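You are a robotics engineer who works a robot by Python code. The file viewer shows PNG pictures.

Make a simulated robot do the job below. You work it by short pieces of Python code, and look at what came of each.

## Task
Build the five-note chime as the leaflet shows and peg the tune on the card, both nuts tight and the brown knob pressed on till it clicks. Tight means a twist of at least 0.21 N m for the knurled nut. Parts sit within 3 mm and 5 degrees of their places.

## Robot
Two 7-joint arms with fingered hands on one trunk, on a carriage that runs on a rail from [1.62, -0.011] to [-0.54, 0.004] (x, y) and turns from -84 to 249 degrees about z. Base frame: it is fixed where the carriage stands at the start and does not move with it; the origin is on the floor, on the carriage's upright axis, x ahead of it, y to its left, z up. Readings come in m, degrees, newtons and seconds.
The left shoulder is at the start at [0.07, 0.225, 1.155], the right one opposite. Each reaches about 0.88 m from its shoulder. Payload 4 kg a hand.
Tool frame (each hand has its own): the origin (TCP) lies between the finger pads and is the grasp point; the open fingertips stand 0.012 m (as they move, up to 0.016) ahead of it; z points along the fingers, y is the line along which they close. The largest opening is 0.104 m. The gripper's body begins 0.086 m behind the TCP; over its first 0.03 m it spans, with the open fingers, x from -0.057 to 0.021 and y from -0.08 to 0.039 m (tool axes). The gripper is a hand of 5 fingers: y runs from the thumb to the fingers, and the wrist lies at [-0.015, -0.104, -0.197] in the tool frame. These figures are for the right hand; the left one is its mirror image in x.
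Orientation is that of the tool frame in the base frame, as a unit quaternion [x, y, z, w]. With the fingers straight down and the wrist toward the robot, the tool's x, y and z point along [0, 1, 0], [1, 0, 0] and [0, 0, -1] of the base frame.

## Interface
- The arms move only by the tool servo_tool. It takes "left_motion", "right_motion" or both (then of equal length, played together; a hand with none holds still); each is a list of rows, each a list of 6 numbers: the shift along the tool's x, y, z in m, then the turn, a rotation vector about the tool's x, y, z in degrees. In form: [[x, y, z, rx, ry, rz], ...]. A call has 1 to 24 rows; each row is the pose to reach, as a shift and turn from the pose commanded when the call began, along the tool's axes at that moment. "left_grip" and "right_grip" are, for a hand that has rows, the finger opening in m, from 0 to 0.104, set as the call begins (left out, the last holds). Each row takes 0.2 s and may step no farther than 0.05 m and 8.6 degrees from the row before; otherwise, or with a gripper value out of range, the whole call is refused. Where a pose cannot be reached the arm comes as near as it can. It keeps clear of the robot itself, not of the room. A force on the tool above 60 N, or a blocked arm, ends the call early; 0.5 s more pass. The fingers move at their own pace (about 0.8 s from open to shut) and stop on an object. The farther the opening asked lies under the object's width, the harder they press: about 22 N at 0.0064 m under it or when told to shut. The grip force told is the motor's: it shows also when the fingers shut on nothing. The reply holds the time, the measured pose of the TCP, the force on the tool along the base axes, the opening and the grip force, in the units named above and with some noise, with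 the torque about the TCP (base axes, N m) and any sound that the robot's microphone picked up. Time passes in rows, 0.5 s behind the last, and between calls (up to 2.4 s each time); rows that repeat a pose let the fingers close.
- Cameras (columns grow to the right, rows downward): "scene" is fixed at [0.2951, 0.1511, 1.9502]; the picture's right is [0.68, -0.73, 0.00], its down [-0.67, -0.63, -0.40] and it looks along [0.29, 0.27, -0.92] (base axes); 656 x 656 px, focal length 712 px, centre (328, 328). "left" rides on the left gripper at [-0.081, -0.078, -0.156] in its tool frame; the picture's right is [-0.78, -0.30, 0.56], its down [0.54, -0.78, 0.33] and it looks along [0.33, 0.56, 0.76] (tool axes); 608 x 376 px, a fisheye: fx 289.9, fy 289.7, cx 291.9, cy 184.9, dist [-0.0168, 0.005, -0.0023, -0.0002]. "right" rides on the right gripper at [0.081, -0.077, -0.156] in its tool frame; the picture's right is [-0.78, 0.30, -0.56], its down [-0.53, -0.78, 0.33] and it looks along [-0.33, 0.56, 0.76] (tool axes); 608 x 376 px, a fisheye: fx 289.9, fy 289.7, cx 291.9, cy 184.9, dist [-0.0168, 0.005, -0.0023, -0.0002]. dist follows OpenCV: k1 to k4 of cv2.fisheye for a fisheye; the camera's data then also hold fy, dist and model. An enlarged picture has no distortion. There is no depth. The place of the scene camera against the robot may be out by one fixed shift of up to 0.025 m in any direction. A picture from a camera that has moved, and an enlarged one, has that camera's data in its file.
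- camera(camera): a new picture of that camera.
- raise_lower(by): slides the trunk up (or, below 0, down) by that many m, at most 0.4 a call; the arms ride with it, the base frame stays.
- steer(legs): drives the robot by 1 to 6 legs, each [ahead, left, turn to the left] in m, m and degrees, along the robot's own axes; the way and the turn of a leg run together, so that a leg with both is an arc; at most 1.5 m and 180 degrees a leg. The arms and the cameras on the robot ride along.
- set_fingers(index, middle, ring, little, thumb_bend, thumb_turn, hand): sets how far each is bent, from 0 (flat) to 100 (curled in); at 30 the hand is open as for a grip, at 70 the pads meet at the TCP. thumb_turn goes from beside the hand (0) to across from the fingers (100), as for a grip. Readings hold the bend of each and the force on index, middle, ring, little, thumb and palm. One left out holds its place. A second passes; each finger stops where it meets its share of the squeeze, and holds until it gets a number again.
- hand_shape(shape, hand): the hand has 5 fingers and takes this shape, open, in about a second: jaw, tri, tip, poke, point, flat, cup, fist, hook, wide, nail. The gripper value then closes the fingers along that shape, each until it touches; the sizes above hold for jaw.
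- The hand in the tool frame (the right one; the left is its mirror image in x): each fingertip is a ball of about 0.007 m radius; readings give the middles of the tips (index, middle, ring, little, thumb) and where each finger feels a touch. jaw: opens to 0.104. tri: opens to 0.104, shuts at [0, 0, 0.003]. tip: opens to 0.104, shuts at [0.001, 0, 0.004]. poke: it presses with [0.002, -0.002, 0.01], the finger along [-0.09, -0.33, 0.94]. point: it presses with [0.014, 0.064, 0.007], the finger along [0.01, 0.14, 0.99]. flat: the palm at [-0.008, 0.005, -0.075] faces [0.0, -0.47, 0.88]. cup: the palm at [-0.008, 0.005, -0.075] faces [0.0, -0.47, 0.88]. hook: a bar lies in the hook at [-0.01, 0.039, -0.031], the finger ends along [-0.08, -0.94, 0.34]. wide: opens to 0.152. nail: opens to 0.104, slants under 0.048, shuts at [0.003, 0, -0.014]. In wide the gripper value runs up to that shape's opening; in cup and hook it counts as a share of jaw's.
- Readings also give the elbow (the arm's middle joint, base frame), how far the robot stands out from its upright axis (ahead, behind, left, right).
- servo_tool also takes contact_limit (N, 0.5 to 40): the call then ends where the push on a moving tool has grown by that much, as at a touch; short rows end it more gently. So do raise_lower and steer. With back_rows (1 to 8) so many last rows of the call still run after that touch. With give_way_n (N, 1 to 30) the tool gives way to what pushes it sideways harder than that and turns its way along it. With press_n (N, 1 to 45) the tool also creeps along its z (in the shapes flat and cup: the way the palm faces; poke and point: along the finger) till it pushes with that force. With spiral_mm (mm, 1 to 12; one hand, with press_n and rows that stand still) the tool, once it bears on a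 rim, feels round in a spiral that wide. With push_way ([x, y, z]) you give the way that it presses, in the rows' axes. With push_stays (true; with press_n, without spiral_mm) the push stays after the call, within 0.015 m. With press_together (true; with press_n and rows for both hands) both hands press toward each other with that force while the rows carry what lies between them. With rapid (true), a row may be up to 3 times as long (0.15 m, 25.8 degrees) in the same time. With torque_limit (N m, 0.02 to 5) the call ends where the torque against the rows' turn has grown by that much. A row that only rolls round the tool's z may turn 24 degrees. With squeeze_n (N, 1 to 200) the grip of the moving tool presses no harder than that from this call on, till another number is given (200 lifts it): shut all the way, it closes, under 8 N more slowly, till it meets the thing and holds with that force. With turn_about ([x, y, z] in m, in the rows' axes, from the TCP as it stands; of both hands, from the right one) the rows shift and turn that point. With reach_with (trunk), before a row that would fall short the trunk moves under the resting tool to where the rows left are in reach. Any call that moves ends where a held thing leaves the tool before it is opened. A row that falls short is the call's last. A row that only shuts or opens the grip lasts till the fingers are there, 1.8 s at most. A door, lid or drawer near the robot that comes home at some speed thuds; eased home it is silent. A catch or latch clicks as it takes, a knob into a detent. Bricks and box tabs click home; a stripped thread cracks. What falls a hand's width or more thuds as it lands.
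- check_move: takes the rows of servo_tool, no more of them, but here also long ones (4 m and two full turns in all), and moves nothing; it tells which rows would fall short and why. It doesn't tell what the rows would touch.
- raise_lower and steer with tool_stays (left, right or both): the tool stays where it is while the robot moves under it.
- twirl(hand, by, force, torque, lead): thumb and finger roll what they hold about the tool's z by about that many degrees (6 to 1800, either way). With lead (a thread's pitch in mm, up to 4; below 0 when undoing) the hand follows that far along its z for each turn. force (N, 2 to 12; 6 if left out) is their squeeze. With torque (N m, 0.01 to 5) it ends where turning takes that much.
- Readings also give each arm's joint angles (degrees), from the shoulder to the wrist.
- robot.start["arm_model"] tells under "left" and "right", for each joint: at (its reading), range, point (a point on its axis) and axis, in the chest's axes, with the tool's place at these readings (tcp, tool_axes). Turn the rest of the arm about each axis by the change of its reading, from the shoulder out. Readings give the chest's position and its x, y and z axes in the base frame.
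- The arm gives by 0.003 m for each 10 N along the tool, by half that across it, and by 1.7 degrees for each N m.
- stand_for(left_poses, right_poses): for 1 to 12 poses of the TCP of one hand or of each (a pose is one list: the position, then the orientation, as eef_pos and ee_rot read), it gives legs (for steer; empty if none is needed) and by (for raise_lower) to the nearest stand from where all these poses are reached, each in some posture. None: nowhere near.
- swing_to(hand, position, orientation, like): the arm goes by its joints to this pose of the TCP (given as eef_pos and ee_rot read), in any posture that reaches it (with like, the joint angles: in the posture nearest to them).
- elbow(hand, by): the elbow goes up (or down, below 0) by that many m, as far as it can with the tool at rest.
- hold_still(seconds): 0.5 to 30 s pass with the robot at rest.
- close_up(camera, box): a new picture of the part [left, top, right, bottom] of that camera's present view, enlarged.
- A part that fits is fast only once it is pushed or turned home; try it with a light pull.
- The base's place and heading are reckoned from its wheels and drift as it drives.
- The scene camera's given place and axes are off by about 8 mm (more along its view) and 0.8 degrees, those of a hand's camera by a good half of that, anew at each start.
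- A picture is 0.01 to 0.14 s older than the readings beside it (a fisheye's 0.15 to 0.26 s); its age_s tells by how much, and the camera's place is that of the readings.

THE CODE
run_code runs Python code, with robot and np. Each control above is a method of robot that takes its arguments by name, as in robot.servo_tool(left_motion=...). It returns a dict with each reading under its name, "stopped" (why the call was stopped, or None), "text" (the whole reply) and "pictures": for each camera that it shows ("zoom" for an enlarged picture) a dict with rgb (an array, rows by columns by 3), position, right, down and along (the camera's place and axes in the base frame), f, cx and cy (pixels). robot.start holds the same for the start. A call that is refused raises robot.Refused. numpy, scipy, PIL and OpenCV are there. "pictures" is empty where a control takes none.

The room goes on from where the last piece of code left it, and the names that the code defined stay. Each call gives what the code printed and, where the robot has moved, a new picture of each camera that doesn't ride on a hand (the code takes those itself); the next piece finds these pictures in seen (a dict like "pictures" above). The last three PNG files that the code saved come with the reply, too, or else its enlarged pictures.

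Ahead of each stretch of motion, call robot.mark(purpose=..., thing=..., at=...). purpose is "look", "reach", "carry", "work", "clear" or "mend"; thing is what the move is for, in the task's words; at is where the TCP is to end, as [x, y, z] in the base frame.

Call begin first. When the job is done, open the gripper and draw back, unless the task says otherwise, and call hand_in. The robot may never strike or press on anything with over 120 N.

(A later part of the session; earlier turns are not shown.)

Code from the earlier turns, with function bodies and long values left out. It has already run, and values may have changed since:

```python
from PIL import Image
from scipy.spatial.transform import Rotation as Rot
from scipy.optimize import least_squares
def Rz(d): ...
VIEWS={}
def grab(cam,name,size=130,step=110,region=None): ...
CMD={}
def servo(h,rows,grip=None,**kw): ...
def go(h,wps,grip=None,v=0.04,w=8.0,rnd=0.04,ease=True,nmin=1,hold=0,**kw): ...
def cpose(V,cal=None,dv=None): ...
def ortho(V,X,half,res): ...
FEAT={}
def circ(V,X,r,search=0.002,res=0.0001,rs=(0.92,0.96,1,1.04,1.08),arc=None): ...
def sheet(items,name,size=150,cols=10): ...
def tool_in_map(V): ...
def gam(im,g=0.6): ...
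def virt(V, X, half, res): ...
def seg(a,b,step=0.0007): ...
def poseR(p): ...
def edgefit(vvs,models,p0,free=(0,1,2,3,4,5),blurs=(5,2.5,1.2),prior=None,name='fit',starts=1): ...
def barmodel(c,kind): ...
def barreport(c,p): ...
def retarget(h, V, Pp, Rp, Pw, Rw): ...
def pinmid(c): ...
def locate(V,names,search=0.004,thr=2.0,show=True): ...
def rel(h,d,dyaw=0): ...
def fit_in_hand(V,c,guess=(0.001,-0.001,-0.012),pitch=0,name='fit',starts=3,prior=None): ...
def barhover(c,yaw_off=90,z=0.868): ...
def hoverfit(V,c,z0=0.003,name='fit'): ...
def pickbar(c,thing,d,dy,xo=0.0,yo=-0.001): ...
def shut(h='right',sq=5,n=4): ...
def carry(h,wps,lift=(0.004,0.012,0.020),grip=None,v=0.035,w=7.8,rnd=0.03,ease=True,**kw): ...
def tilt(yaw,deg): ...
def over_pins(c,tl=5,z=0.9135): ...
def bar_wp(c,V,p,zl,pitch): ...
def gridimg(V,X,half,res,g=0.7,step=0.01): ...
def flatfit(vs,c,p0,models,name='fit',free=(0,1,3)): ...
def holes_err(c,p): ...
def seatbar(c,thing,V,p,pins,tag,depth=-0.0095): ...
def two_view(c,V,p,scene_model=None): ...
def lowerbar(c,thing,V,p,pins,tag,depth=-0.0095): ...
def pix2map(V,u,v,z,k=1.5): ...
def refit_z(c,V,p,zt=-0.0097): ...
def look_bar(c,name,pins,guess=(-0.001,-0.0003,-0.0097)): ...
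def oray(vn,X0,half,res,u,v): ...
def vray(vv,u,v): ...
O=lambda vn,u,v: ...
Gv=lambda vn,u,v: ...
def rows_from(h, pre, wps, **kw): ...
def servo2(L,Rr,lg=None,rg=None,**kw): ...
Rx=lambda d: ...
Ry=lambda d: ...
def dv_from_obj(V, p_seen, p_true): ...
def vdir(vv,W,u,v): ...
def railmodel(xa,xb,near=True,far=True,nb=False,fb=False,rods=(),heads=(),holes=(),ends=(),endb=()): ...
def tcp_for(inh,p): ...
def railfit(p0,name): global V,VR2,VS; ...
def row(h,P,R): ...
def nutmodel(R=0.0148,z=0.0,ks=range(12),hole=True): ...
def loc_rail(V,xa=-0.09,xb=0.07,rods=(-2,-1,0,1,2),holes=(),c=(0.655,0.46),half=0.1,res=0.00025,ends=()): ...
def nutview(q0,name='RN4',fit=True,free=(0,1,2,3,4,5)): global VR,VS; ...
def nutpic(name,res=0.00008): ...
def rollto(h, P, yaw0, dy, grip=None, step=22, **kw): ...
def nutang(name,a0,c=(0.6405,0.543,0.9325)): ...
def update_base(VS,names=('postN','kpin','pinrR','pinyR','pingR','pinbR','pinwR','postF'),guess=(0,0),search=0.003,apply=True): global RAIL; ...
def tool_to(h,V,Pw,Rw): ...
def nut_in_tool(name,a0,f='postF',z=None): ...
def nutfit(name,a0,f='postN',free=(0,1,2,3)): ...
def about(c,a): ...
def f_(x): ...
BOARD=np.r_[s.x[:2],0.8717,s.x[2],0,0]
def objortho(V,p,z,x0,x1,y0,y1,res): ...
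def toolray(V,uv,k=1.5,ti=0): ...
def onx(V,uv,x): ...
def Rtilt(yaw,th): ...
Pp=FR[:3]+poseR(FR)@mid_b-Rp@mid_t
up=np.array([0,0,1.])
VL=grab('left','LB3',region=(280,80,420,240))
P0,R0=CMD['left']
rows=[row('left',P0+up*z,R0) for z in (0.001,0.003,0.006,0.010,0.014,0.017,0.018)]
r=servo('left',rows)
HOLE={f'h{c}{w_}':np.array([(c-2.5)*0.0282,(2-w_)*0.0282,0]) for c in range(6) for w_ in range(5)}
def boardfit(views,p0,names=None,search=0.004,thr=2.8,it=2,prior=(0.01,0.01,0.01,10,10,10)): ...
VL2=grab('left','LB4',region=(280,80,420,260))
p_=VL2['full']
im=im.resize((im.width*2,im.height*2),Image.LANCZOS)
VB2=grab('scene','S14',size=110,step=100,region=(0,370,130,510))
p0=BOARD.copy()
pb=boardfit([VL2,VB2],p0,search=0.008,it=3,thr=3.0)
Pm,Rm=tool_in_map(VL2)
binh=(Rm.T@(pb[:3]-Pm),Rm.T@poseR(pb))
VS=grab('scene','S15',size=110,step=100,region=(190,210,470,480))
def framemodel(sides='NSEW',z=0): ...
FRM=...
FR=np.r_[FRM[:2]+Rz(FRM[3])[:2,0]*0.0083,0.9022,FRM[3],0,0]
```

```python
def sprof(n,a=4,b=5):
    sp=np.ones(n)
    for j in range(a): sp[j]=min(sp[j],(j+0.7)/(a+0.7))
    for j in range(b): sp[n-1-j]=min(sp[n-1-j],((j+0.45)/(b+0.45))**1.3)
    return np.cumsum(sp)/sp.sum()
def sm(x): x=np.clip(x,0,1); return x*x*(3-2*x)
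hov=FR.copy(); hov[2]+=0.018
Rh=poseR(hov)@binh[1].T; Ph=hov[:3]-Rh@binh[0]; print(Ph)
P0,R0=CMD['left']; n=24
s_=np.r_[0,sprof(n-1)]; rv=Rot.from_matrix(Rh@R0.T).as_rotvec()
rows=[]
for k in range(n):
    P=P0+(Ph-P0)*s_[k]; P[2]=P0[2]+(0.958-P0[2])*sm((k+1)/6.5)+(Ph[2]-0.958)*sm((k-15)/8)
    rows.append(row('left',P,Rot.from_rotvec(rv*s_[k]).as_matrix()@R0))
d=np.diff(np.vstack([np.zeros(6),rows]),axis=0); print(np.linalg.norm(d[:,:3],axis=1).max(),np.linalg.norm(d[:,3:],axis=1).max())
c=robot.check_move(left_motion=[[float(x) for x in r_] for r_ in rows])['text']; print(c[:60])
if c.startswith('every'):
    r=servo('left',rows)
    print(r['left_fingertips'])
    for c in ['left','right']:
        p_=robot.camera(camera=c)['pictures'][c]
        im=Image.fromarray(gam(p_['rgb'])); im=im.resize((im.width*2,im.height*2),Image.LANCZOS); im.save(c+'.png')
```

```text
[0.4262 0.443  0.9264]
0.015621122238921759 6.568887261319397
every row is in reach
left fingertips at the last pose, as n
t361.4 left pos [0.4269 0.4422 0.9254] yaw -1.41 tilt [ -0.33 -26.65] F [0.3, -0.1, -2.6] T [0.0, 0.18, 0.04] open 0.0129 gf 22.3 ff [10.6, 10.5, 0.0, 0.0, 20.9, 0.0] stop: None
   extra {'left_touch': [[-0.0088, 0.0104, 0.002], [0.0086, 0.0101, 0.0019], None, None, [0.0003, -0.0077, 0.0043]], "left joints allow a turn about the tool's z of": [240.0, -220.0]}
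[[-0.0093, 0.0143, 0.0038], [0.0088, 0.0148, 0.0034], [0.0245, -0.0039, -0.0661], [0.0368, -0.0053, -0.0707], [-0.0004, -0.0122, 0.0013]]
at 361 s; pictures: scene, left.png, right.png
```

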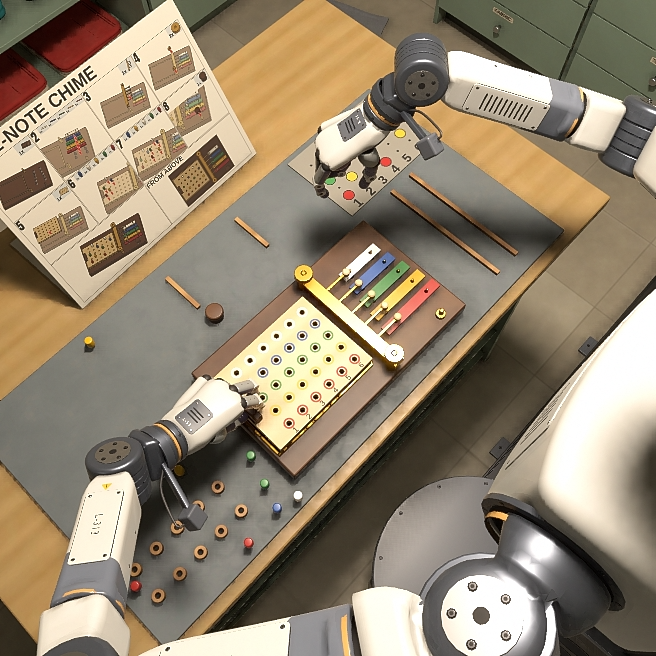

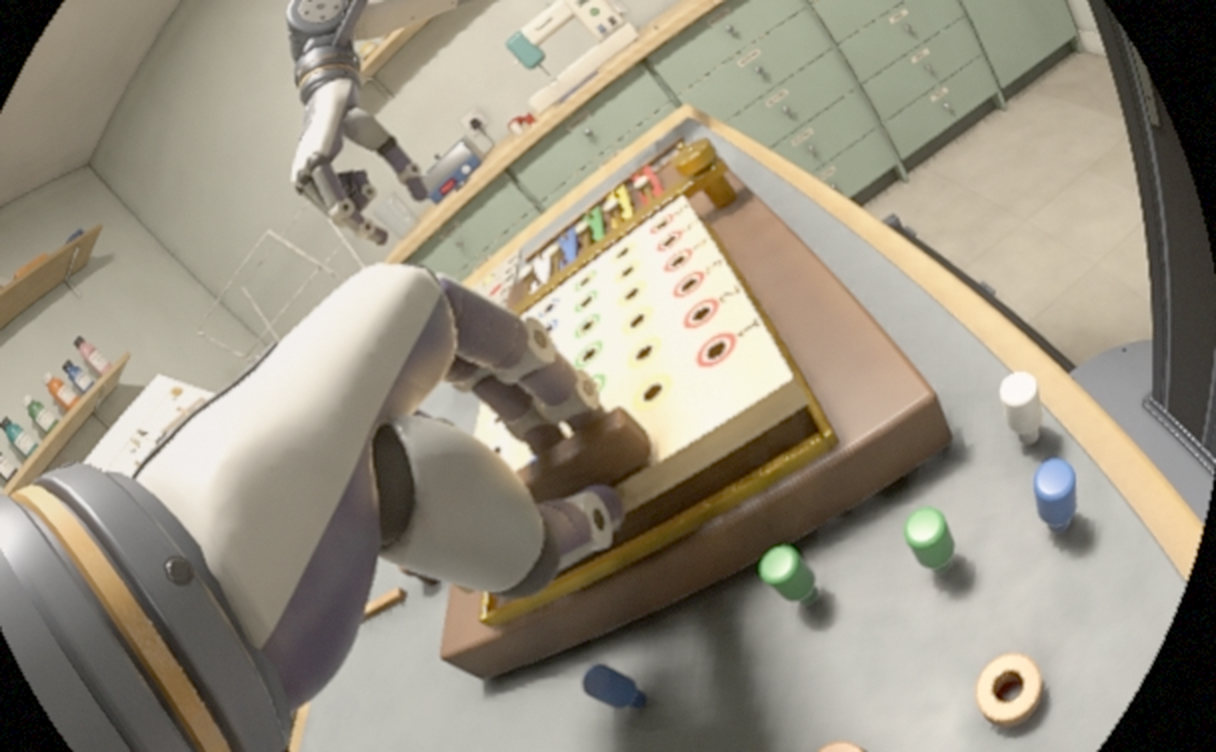

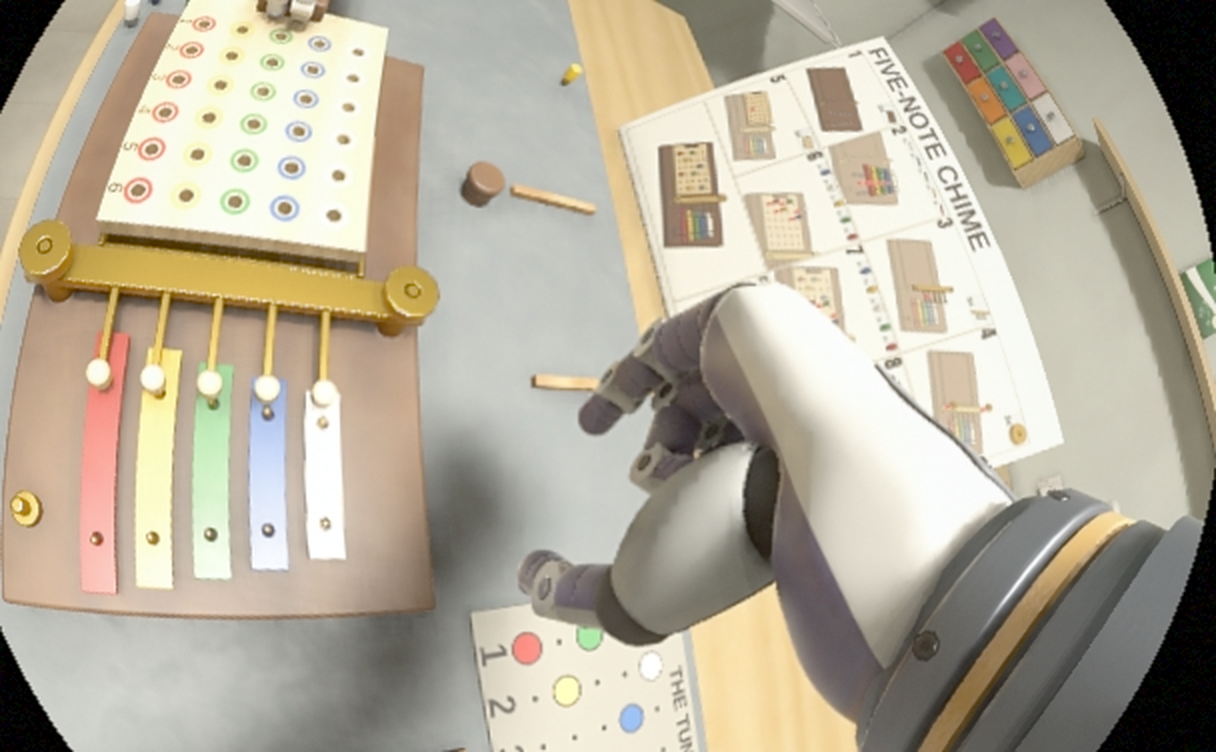

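```python
VRW=grab('right','RW6',region=(0,0,240,310))
locate(VRW,['postN','postF','kpin','pinrR','pinyR','pingR','pinbR','pinwR','pinwL'],thr=2.3)
VS=grab('scene','S16',size=110,step=100,region=(210,290,390,460)); VS['dv']=VIEWS['S6']['dv']
pb=boardfit([VRW,VS],hov,search=0.005,it=2,thr=3.0)
def corners(pb):
    for x in (-0.1068,0.0902):
        for y in (-0.0755,0.0755):
            a=poseR(pb)@np.array([x,y,-0.0117])+pb[:3]; b=poseR(FR)@np.array([x,y,-0.0117])+FR[:3]
            print((x,y),np.round((a-b)*1000,1))
corners(pb)
```

```text
RW6 6 tiles 8.8s [0.7866 0.4507 1.1752]
locate {'postN': 0.03, 'postF': 0.09, 'kpin': 0.94, 'pinrR': 0.17, 'pinyR': 0.29, 'pingR': 1.19, 'pinbR': 0.75, 'pinwR': 0.02, 'pinwL': 0.11} dv [-0.5  0.8 -0.8] [ 0.05 -0.02 -0.01]
S16 4 tiles 4.7s [0.2951 0.1511 1.9502]
board [0.5265 0.4401 0.9199] [-0.68  0.2   0.43] 34 res [0.15 0.46]
(-0.1068, -0.0755) [ 0.4 -3.4 17.5]
(-0.1068, 0.0755) [-0.9 -3.4 18.7]
(0.0902, -0.0755) [ 0.4 -1.8 16.8]
(0.0902, 0.0755) [-0.8 -1.8 18. ]
at 361 s; pictures: sh.png
```

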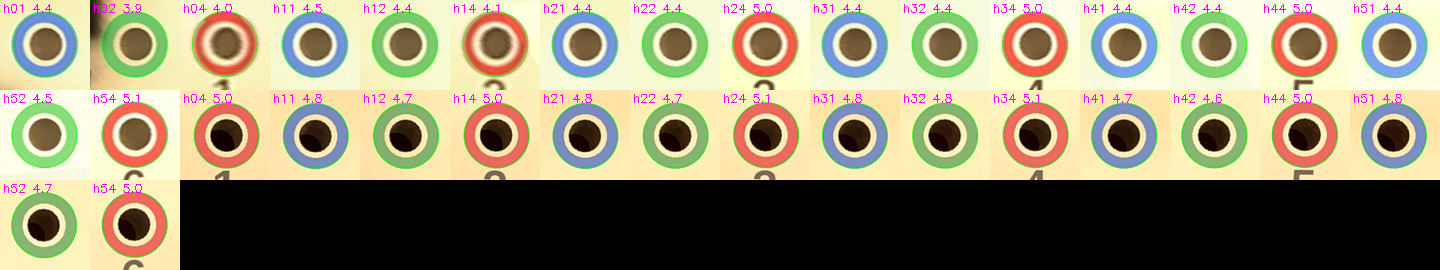

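```python
def ret2(h,pp,pw):
    P0,R0=CMD[h]; dR=poseR(pw)@poseR(pp).T; return pw[:3]+dR@(P0-pp[:3]),dR@R0
w1=FR.copy(); w1[2]+=0.0082
Pa,Ra=ret2('left',pb,w1)
r=go('left',[(Pa,Ra)],v=0.004,w=1,contact_limit=4)
VRW2=grab('right','RW7',region=(0,0,240,130)); VRW2['dv']=VRW['dv']
VS=grab('scene','S17',size=110,step=100,region=(210,290,390,460)); VS['dv']=VIEWS['S6']['dv']
print(VRW['full']['position'],VRW2['full']['position'])
VRW2['full']=VRW['full']
pb=boardfit([VRW2,VS],w1,search=0.003,it=2,thr=3.0); corners(pb)
```

```text
t363.0 left pos [0.4254 0.4457 0.9166] yaw -1.64 tilt [ -0.88 -27.16] F [-0.5, -0.1, -2.9] T [0.0, 0.22, 0.02] open 0.0128 gf 21.9 ff [10.6, 10.7, 0.0, 0.1, 21.0, 0.1] stop: None
   extra {'left_touch': [[-0.0089, 0.01, 0.0016], [0.0098, 0.0098, 0.0024], None, None, [0.0002, -0.0072, 0.0032]], "left joints allow a turn about the tool's z of": [240.0, -220.0]}
RW7 2 tiles 4.0s [0.7866 0.4507 1.1753]
S17 4 tiles 4.9s [0.2951 0.1511 1.9502]
[0.7866 0.4507 1.1752] [0.7866 0.4507 1.1753]
board [0.526  0.4437 0.9105] [-0.83 -0.18  0.52] 34 res [0.34 0.87]
(-0.1068, -0.0755) [-0.2  0.5  7.2]
(-0.1068, 0.0755) [-1.   0.5  8.6]
(0.0902, -0.0755) [-0.2  1.6  7.9]
(0.0902, 0.0755) [-1.   1.6  9.2]
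at 363 s; pictures: scene, sh.png
```

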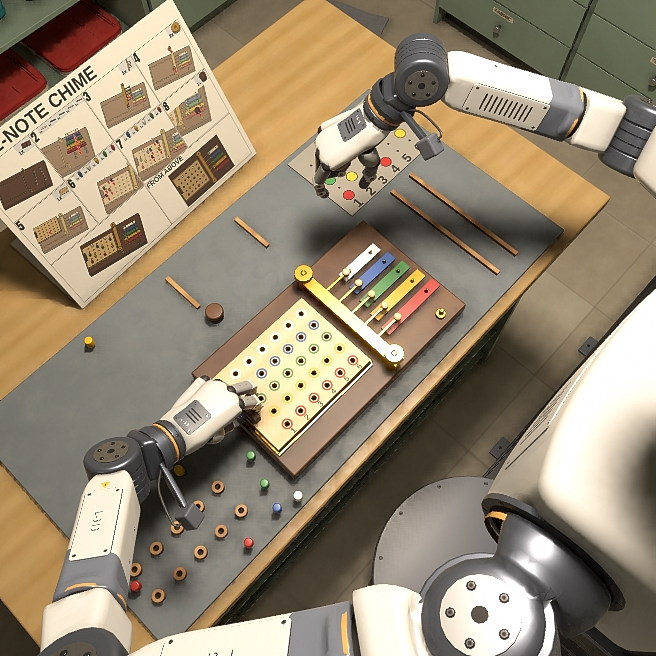

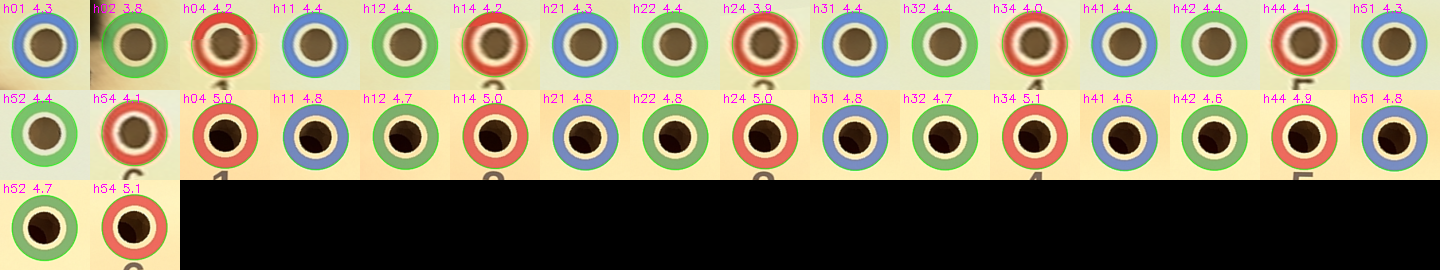

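```python
VRW=grab('right','RW7',region=(0,0,240,310))
locate(VRW,['postN','postF','pinrR','pinyR','pingR','pinbR','pinwR','pinwL'],thr=2.3,show=False)
pb=boardfit([VRW,VS],pb,search=0.002,it=2,thr=3.0); corners(pb)
pb2=boardfit([VS],pb,search=0.002,it=1,thr=3.0,prior=(0.01,0.01,0.0002,10,0.1,0.1)); corners(pb2)
z=robot.close_up(camera='left',box=[330,150,450,270])['pictures']['zoom']; Image.fromarray(gam(z['rgb'])).save('a.png')
```

```text
RW7 6 tiles 7.0s [0.7866 0.4507 1.1753]
locate {'postN': 0.1, 'postF': 0.09, 'pinrR': 0.05, 'pinyR': 0.16, 'pingR': 0.05, 'pinbR': 0.05, 'pinwR': 0.06, 'pinwL': 0.13} dv [-0.9  0.7 -0.7] [ 0.05 -0.08 -0.04]
board [0.5261 0.4437 0.9104] [-0.85 -0.25  0.48] 34 res [0.32 0.87]
(-0.1068, -0.0755) [-0.2  0.6  7.1]
(-0.1068, 0.0755) [-1.   0.6  8.4]
(0.0902, -0.0755) [-0.2  1.6  8. ]
(0.0902, 0.0755) [-1.   1.6  9.2]
board [0.5262 0.4432 0.9102] [-0.96 -0.05  0.33] 16 res [0.13 0.16]
(-0.1068, -0.0755) [-0.3  0.3  7.5]
(-0.1068, 0.0755) [-0.8  0.3  8.4]
(0.0902, -0.0755) [-0.3  0.9  7.7]
(0.0902, 0.0755) [-0.8  0.9  8.5]
at 363 s; pictures: sh.png, a.png
```

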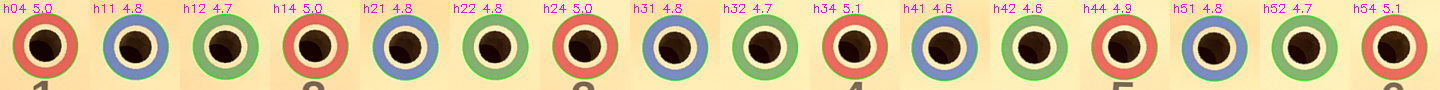

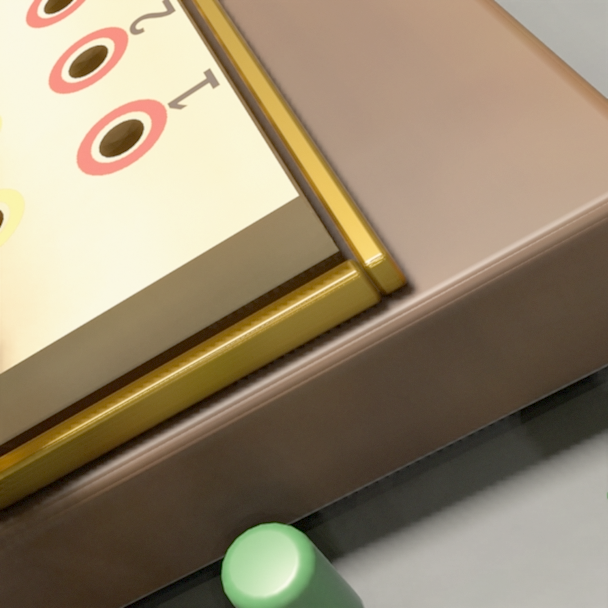

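```python
pm=(pb+2*pb2)/3
w1=FR.copy(); w1[2]+=0.007; w1[4]=0.2
Pa,Ra=ret2('left',pm,w1)
rows=[row('left',Pa-up*z,Ra) for z in (-0.0005,0.0003,0.0015,0.003,0.0042,0.0052,0.0062,0.007)]
r=servo('left',rows,contact_limit=3)
z=robot.close_up(camera='left',box=[280,150,450,320])['pictures']['zoom']; Image.fromarray(gam(z['rgb'])).save('a.png')
VS=grab('scene','S18',size=110,step=100,region=(210,290,390,460)); VS['dv']=VIEWS['S6']['dv']
VRW2=grab('right','RW8',region=(0,0,240,130)); VRW2['dv']=VRW['dv']; VRW2['full']=VRW['full']
w1[2]-=0.005
pb=boardfit([VRW2,VS],w1,search=0.003,it=2,thr=3.0); corners(pb)
Image.fromarray(gam(objortho(VS,FR,-0.004,-0.125,0.11,-0.09,0.09,0.0002))).save('b.png')
```

```text
t364.7 left pos [0.4262 0.4467 0.9154] yaw -1.87 tilt [ -1.42 -26.79] F [0.3, 0.5, -0.9] T [-0.02, 0.18, 0.0] open 0.0121 gf 22.1 ff [9.4, 11.2, 0.0, 0.0, 20.4, 0.0] stop: stopped in row 6 (left hand): the force on the tool changed by as much as was asked; the commanded pose now lies on the row's line, as far along as the tool got
   extra {'left_touch': [[-0.0089, 0.0092, 0.0019], [0.0075, 0.0102, 0.0016], None, None, [0.0001, -0.008, 0.0037]], "left joints allow a turn about the tool's z of": [250.0, -220.0], 'stopped in row 6 (left hand)': "the force on the tool changed by as much as was asked; the commanded pose now lies on the row's line, as far along as the tool got"}
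S18 4 tiles 4.1s [0.2951 0.1511 1.9502]
RW8 2 tiles 4.0s [0.7867 0.4506 1.1752]
board [0.5268 0.4383 0.9099] [-3.46 -1.42 -2.  ] 34 res [0.17 0.51]
(-0.1068, -0.0755) [-2.6 -0.3  7.7]
(-0.1068, 0.0755) [ 3.6 -0.6  2.4]
(0.0902, -0.0755) [-3.  -8.3 12.6]
(0.0902, 0.0755) [ 3.3 -8.6  7.3]
at 365 s; pictures: scene, a.png, sh.png, b.png
```

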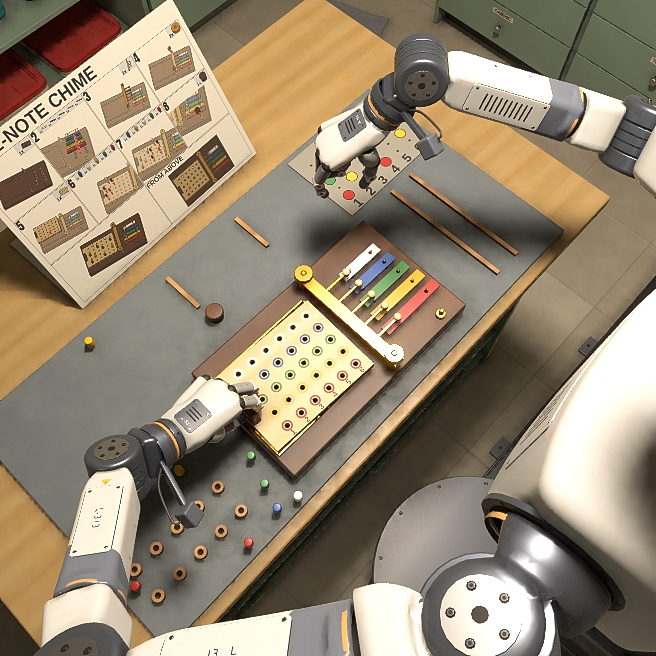

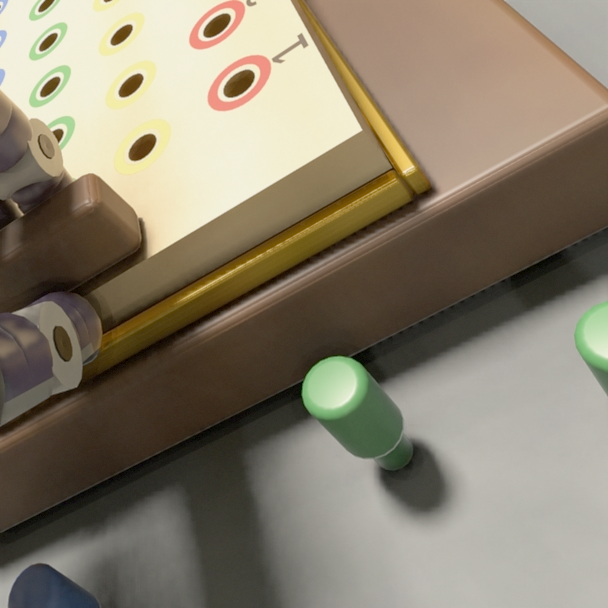

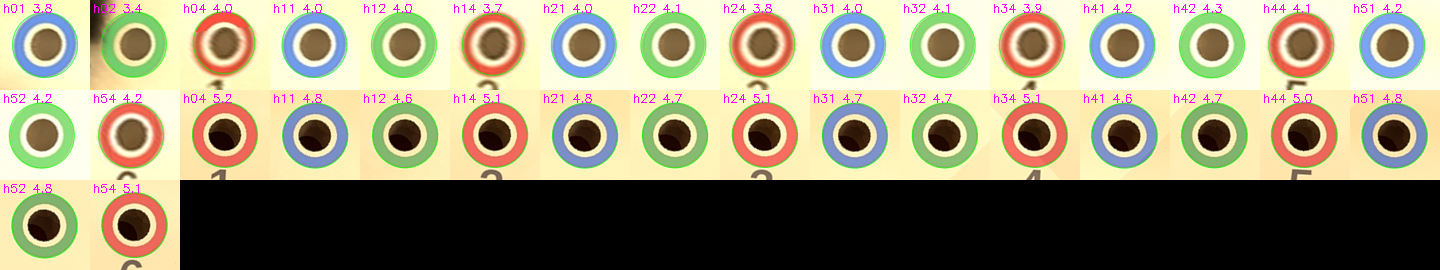

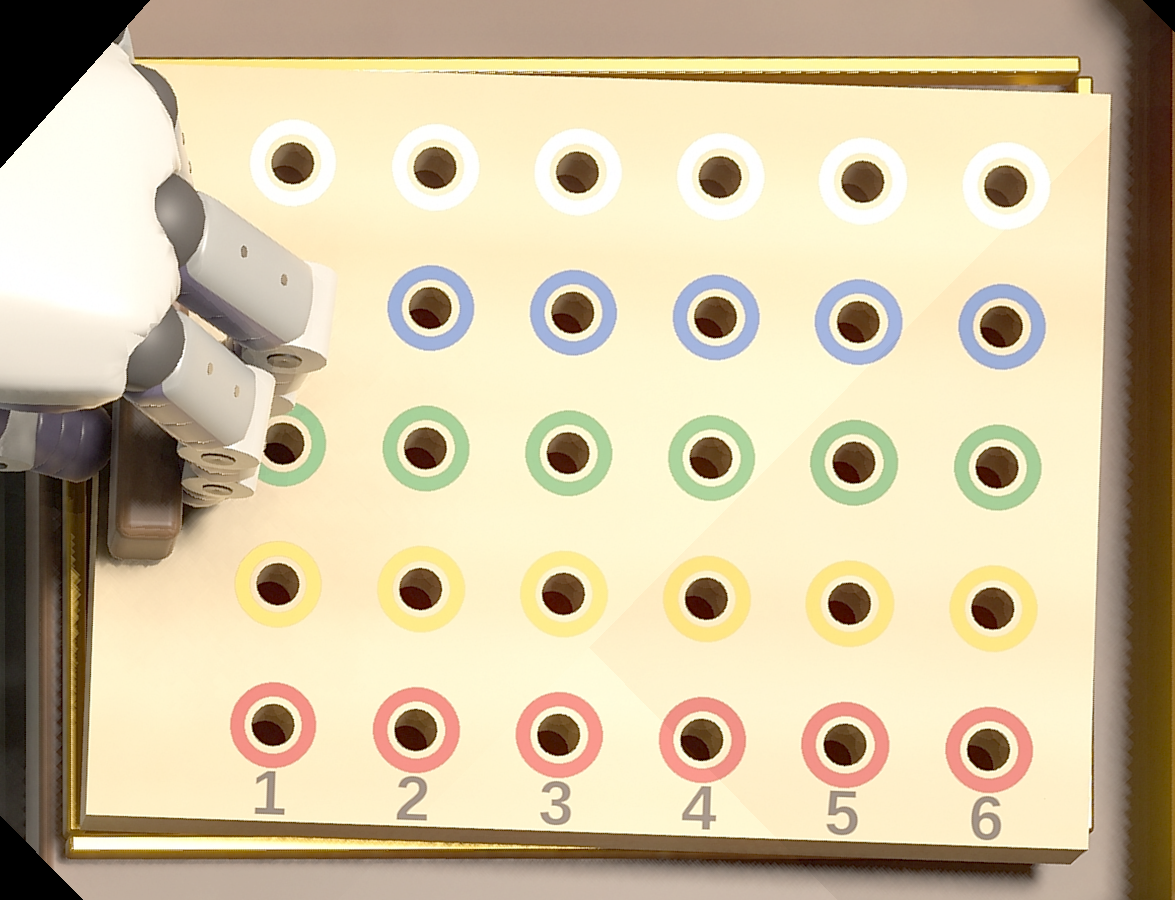

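```python
V8=VIEWS['RN8']; V11=VIEWS['S11']; V15=VIEWS['S15']
vvs=[virt(V8,[0.55,0.443,0.8955],0.12,0.00022),virt(V15,[0.5185,0.443,0.8955],0.115,0.00022)]
q=edgefit(vvs,[framemodel('NSE'),framemodel()],FRM,free=(0,1,2,3,4,5),blurs=(3,2,1.2),name='a')
# side faces in the scene view: rim height
im=objortho(V15,q,0,-0.112,-0.082,-0.088,-0.062,0.00005); im2=objortho(V15,q,0,0.08,0.11,0.06,0.086,0.00005)
Image.fromarray(gam(np.hstack([im[:519],im2[:519]]))).save('b.png')
```

```text
fit [0.518  0.4423 0.8973] [-0.94  0.28 -0.64] score 7.18
at 365 s; pictures: b.png
```

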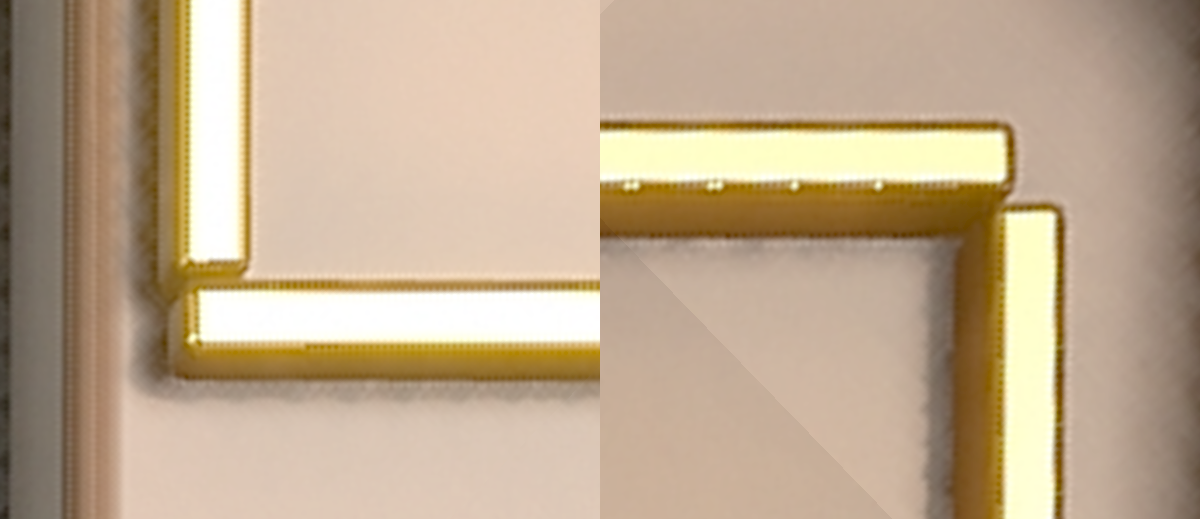

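```python
def framemodel(sides='NSEW',z=0):
    a,b,t=0.0998,0.0765,0.003; m=[]
    for d in (0,t):
        if 'N' in sides: m.append(seg((-a+0.003,b+d,z),(a-0.003,b+d,z)))
        if 'S' in sides: m.append(seg((-a+0.003,-b-d,z),(a-0.003,-b-d,z)))
        if 'E' in sides: m.append(seg((a+d,-b+0.003,z),(a+d,b-0.003,z)))
        if 'W' in sides: m.append(seg((-a-d,-b+0.003,z),(-a-d,b-0.003,z)))
    return np.vstack(m)
FRM=edgefit([virt(V15,[0.5185,0.443,0.8973],0.115,0.00022)],[framemodel()],np.r_[0.518,0.4423,0.8973,-1.1,0,0],free=(0,1,3),blurs=(2,1.2),name='a')
FR=np.r_[FRM[:2]+Rz(FRM[3])[:2,0]*0.0083,0.9022,FRM[3],0,0]; print(FR); corners(pb)
def about_w(h,c,dR,d):
    P0,R0=CMD[h]; return row(h,c+dR@(P0-c)+d,dR@R0)
c=poseR(pb)@np.array([-0.1068,0,-0.0117])+pb[:3]
ay=poseR(FR)[:,1]
rows=[]
for s_,t_ in ((0.12,0),(0.35,0),(0.6,0),(0.82,0.2),(0.95,0.55),(1,0.85),(1,1)):
    rows.append(about_w('left',c,Rot.from_rotvec(ay*np.radians(0.7*t_)).as_matrix()@Rz(2.7*s_),np.array([-0.0009,0.0010,0.0004])*s_))
r=servo('left',rows,contact_limit=5)
def boardlook(p0,name):
    global VS,VRW2
    VS=grab('scene',name,size=110,step=100,region=(210,290,390,460)); VS['dv']=VIEWS['S6']['dv']
    VRW2=grab('right','RW8',region=(0,0,240,130)); VRW2['dv']=VRW['dv']; VRW2['full']=VRW['full']
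    p=boardfit([VRW2,VS],p0,search=0.005,it=2,thr=3.0); corners(p)
    Image.fromarray(gam(objortho(VS,FR,-0.004,-0.125,0.11,-0.09,0.09,0.0002))).save('b.png')
    z=robot.close_up(camera='left',box=[280,150,450,320])['pictures']['zoom']; Image.fromarray(gam(z['rgb'])).save('a.png')
    return p
p0=pb.copy(); p0[:2]=FR[:2]; p0[3]=FR[3]
pb=boardlook(p0,'S19')
```

```text
fit [0.518  0.4424 0.8973] [-1.03  0.    0.  ] score 8.17
[ 0.5263  0.4422  0.9022 -1.0319  0.      0.    ]
(-0.1068, -0.0755) [-2.3  0.4  7.7]
(-0.1068, 0.0755) [4.2 0.  2.4]
(0.0902, -0.0755) [-2.7 -8.  12.6]
(0.0902, 0.0755) [ 3.9 -8.3  7.3]
t366.4 left pos [0.4253 0.4473 0.9133] yaw 1.00 tilt [ -0.59 -26.49] F [-0.1, -0.4, -2.2] T [0.0, 0.22, -0.06] open 0.0122 gf 21.7 ff [9.1, 12.1, 0.0, 0.1, 21.5, 0.1] stop: None
   extra {'left_touch': [[-0.0091, 0.0092, 0.0011], [0.0078, 0.0101, 0.0027], None, None, [-0.0009, -0.008, 0.0045]], "left joints allow a turn about the tool's z of": [240.0, -220.0]}
S19 4 tiles 5.0s [0.2951 0.1511 1.9502]
RW8 2 tiles 4.3s [0.7865 0.4506 1.1753]
board [0.5258 0.4431 0.9089] [-0.95 -1.13 -0.55] 34 res [0.15 0.46]
(-0.1068, -0.0755) [-0.1  0.6  5.3]
(-0.1068, 0.0755) [-0.3  0.6  3.9]
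(0.0902, -0.0755) [-0.2  0.9  9.2]
(0.0902, 0.0755) [-0.3  0.9  7.7]
at 366 s; pictures: scene, sh.png, b.png, a.png
```

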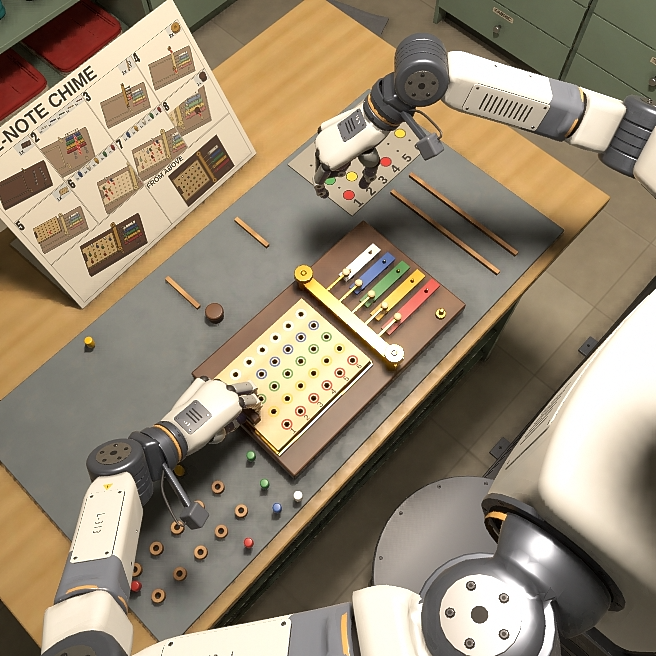

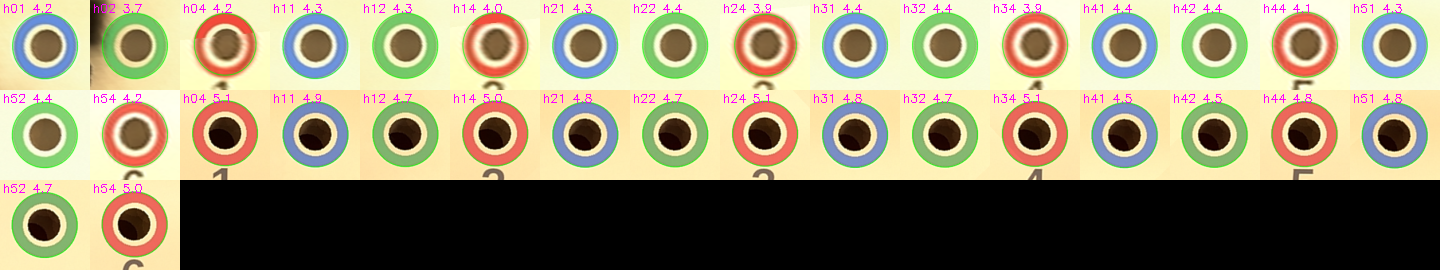

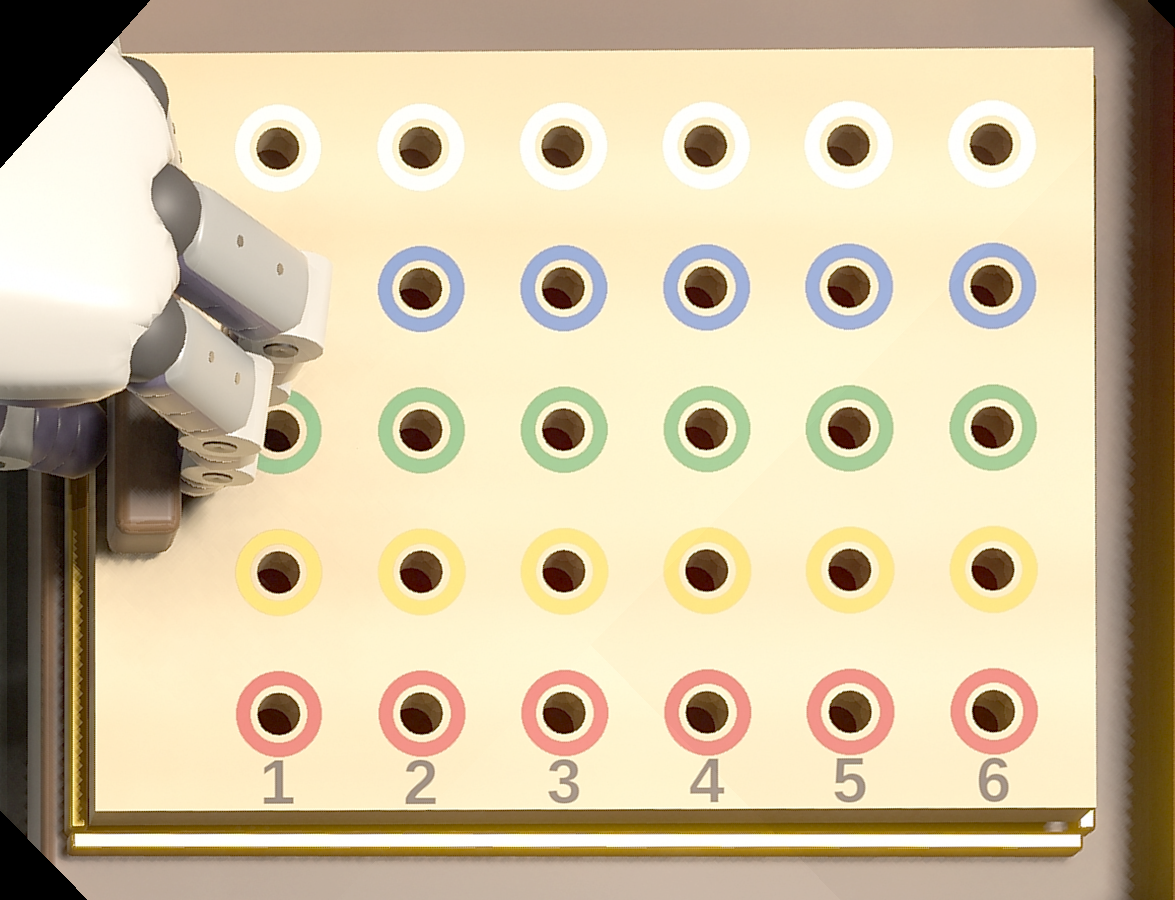

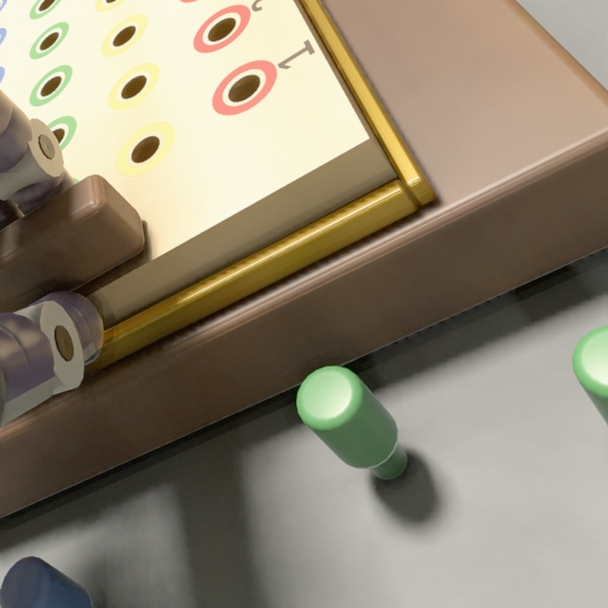

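```python
c=poseR(pb)@np.array([-0.110,0,-0.006])+pb[:3]
rows=[about_w('left',c,Rot.from_rotvec(ay*np.radians(2.7*t_)).as_matrix()@Rz(-0.12*min(1,3*t_)),np.zeros(3)) for t_ in (0.12,0.32,0.55,0.76,0.92,1)]
r=servo('left',rows,contact_limit=5)
p0=pb.copy(); p0[2]-=0.004; p0[4]+=2.4
pb=boardlook(p0,'S20')
```

```text
t368.1 left pos [0.4266 0.4481 0.9137] yaw 0.57 tilt [ -0.13 -23.75] F [1.0, -0.8, -2.3] T [0.01, 0.18, -0.11] open 0.0122 gf 21.5 ff [9.1, 12.2, 0.0, 0.1, 21.2, 0.1] stop: None
   extra {'left_touch': [[-0.0084, 0.0086, 0.0023], [0.0067, 0.0096, 0.0014], None, None, [-0.0004, -0.0087, 0.0038]], "left joints allow a turn about the tool's z of": [250.0, -210.0]}
S20 4 tiles 5.4s [0.2951 0.1511 1.9502]
RW8 2 tiles 4.3s [0.7866 0.4506 1.1753]
board [0.5263 0.4433 0.9061] [-1.17  0.39 -1.06] 34 res [0.2  0.32]
(-0.1068, -0.0755) [-0.2  1.2  6. ]
(-0.1068, 0.0755) [0.2 1.1 3.2]
(0.0902, -0.0755) [-0.2  0.7  4.7]
(0.0902, 0.0755) [0.2 0.7 1.9]
at 368 s; pictures: scene, sh.png, b.png, a.png
```

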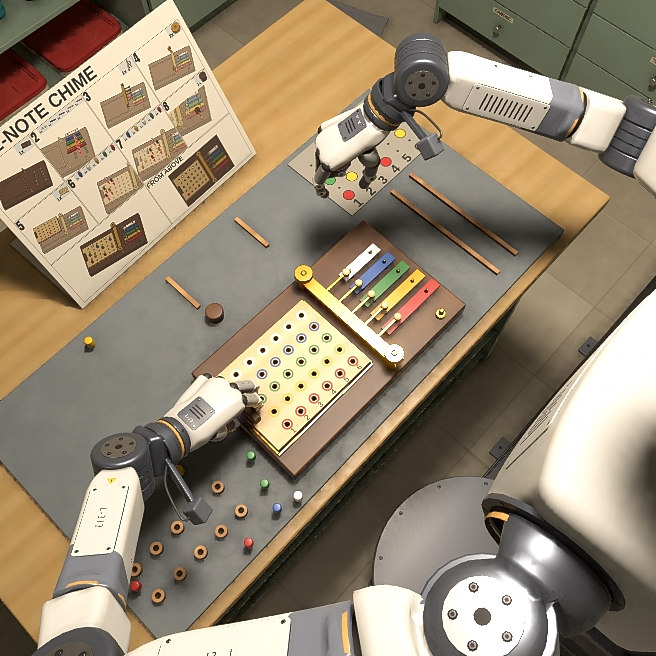

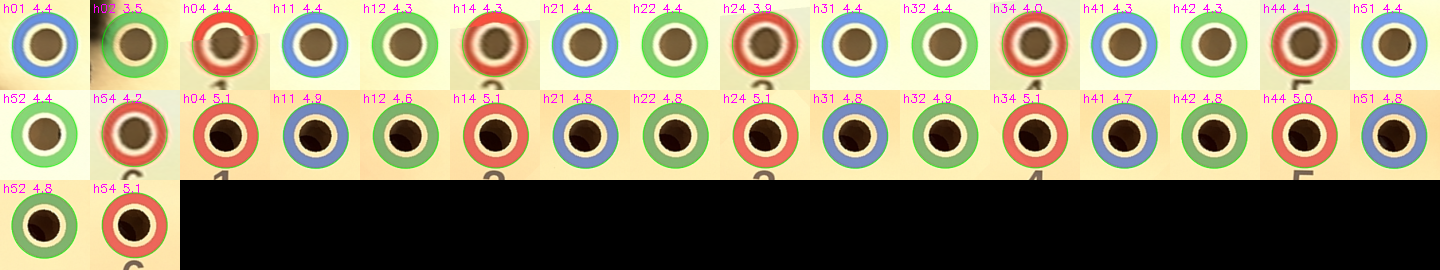

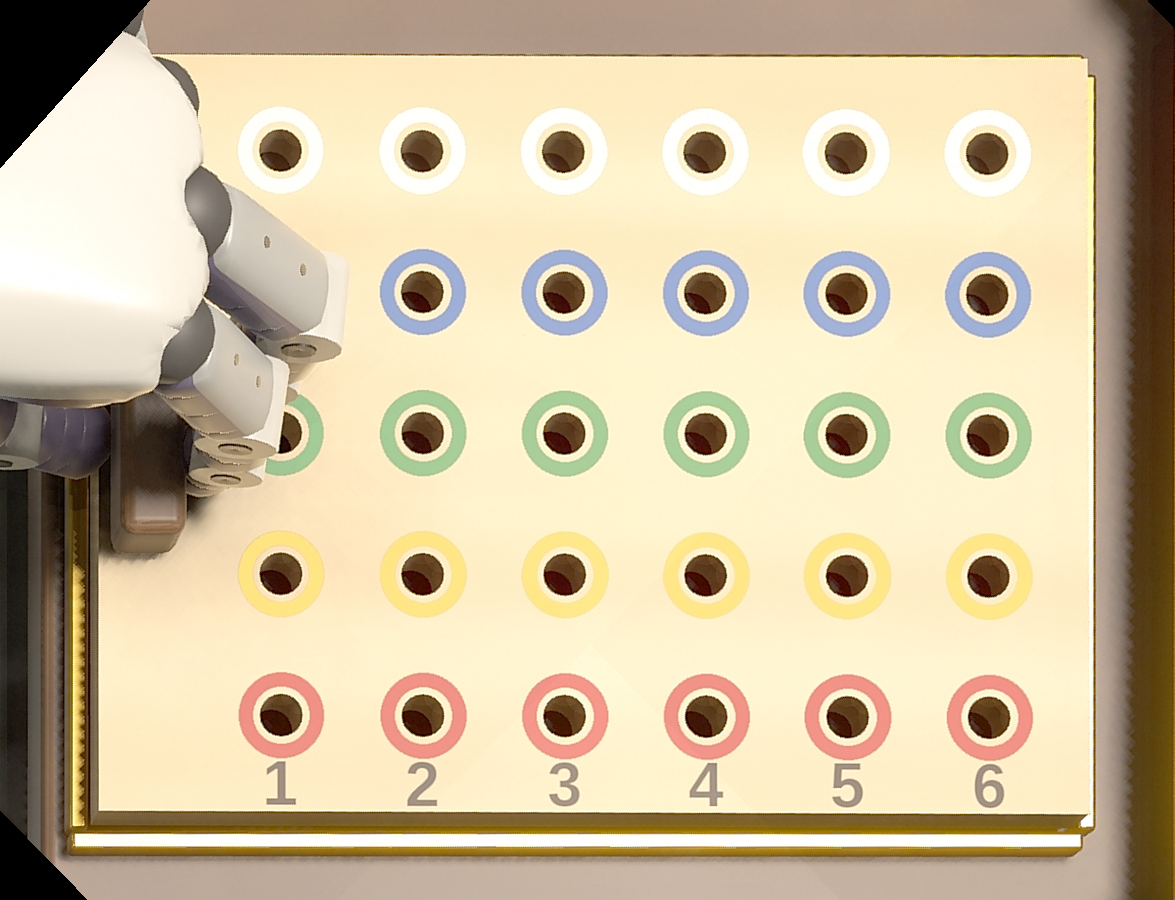

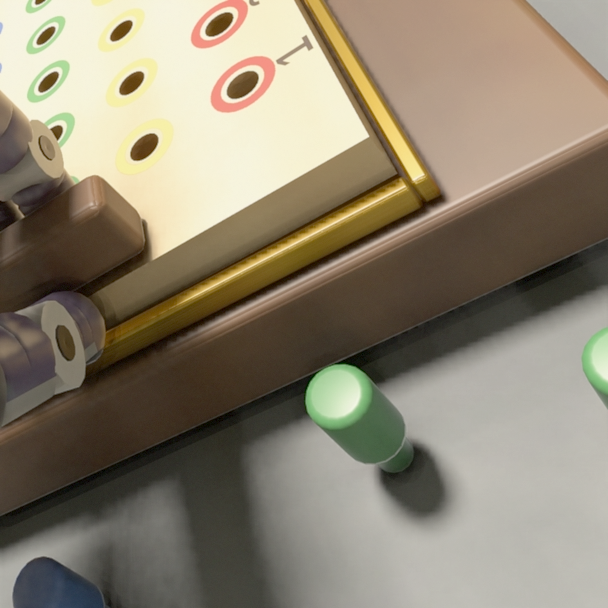

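```python
print([(k,v['cam'],len(v['tiles'])) for k,v in VIEWS.items() if len(v['tiles'])>3])
VL=grab('left','LP0',region=(280,160,608,376)); VL['dv']=np.zeros(6)
z=robot.close_up(camera='left',box=[475,175,555,275])['pictures']['zoom']; Image.fromarray(gam(z['rgb'])).save('a.png')
im=ortho(VIEWS['S1'],[0.28,0.52,0.892],(0.18,0.25),0.0004)[0]; Image.fromarray(gam(im)).save('b.png')
```

```text
[('R1', 'right', 16), ('L1', 'left', 16), ('S1', 'scene', 36), ('R2', 'right', 16), ('R3', 'right', 16), ('S2', 'scene', 20), ('R3b', 'right', 16), ('R4', 'right', 9), ('R5', 'right', 4), ('R6', 'right', 4), ('R7', 'right', 4), ('R8', 'right', 4), ('R9', 'right', 4), ('R10', 'right', 4), ('R11', 'right', 4), ('R12', 'right', 4), ('R13', 'right', 4), ('R14', 'right', 4), ('R15', 'right', 4), ('Rh', 'right', 4), ('R16', 'right', 4), ('R17', 'right', 4), ('R18', 'right', 4), ('L2', 'left', 12), ('L3', 'left', 6), ('L4', 'left', 4), ('L5', 'left', 4), ('L6', 'left', 9), ('RW3', 'right', 4), ('S6', 'scene', 4), ('L7', 'left', 9), ('RW5', 'right', 4), ('S9', 'scene', 4), ('RN1', 'right', 4), ('RN2', 'right', 4), ('RN3', 'right', 12), ('S10', 'scene', 9), ('RN5', 'right', 9), ('S11', 'scene', 9), ('RN8', 'right', 12), ('S12', 'scene', 6), ('RA1', 'right', 12), ('RA2', 'right', 9), ('LB1', 'left', 12), ('LB2', 'left', 9), ('LB3', 'left', 4), ('LB4', 'left', 4), ('S14', 'scene', 4), ('S15', 'scene', 9), ('RW6', 'right', 6), ('S16', 'scene', 4), ('RW7', 'right', 6), ('S17', 'scene', 4), ('S18', 'scene', 4), ('S19', 'scene', 4), ('S20', 'scene', 4)]
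LP0 6 tiles 11.5s [0.294  0.3656 1.0243]
at 368 s; pictures: a.png, b.png
```

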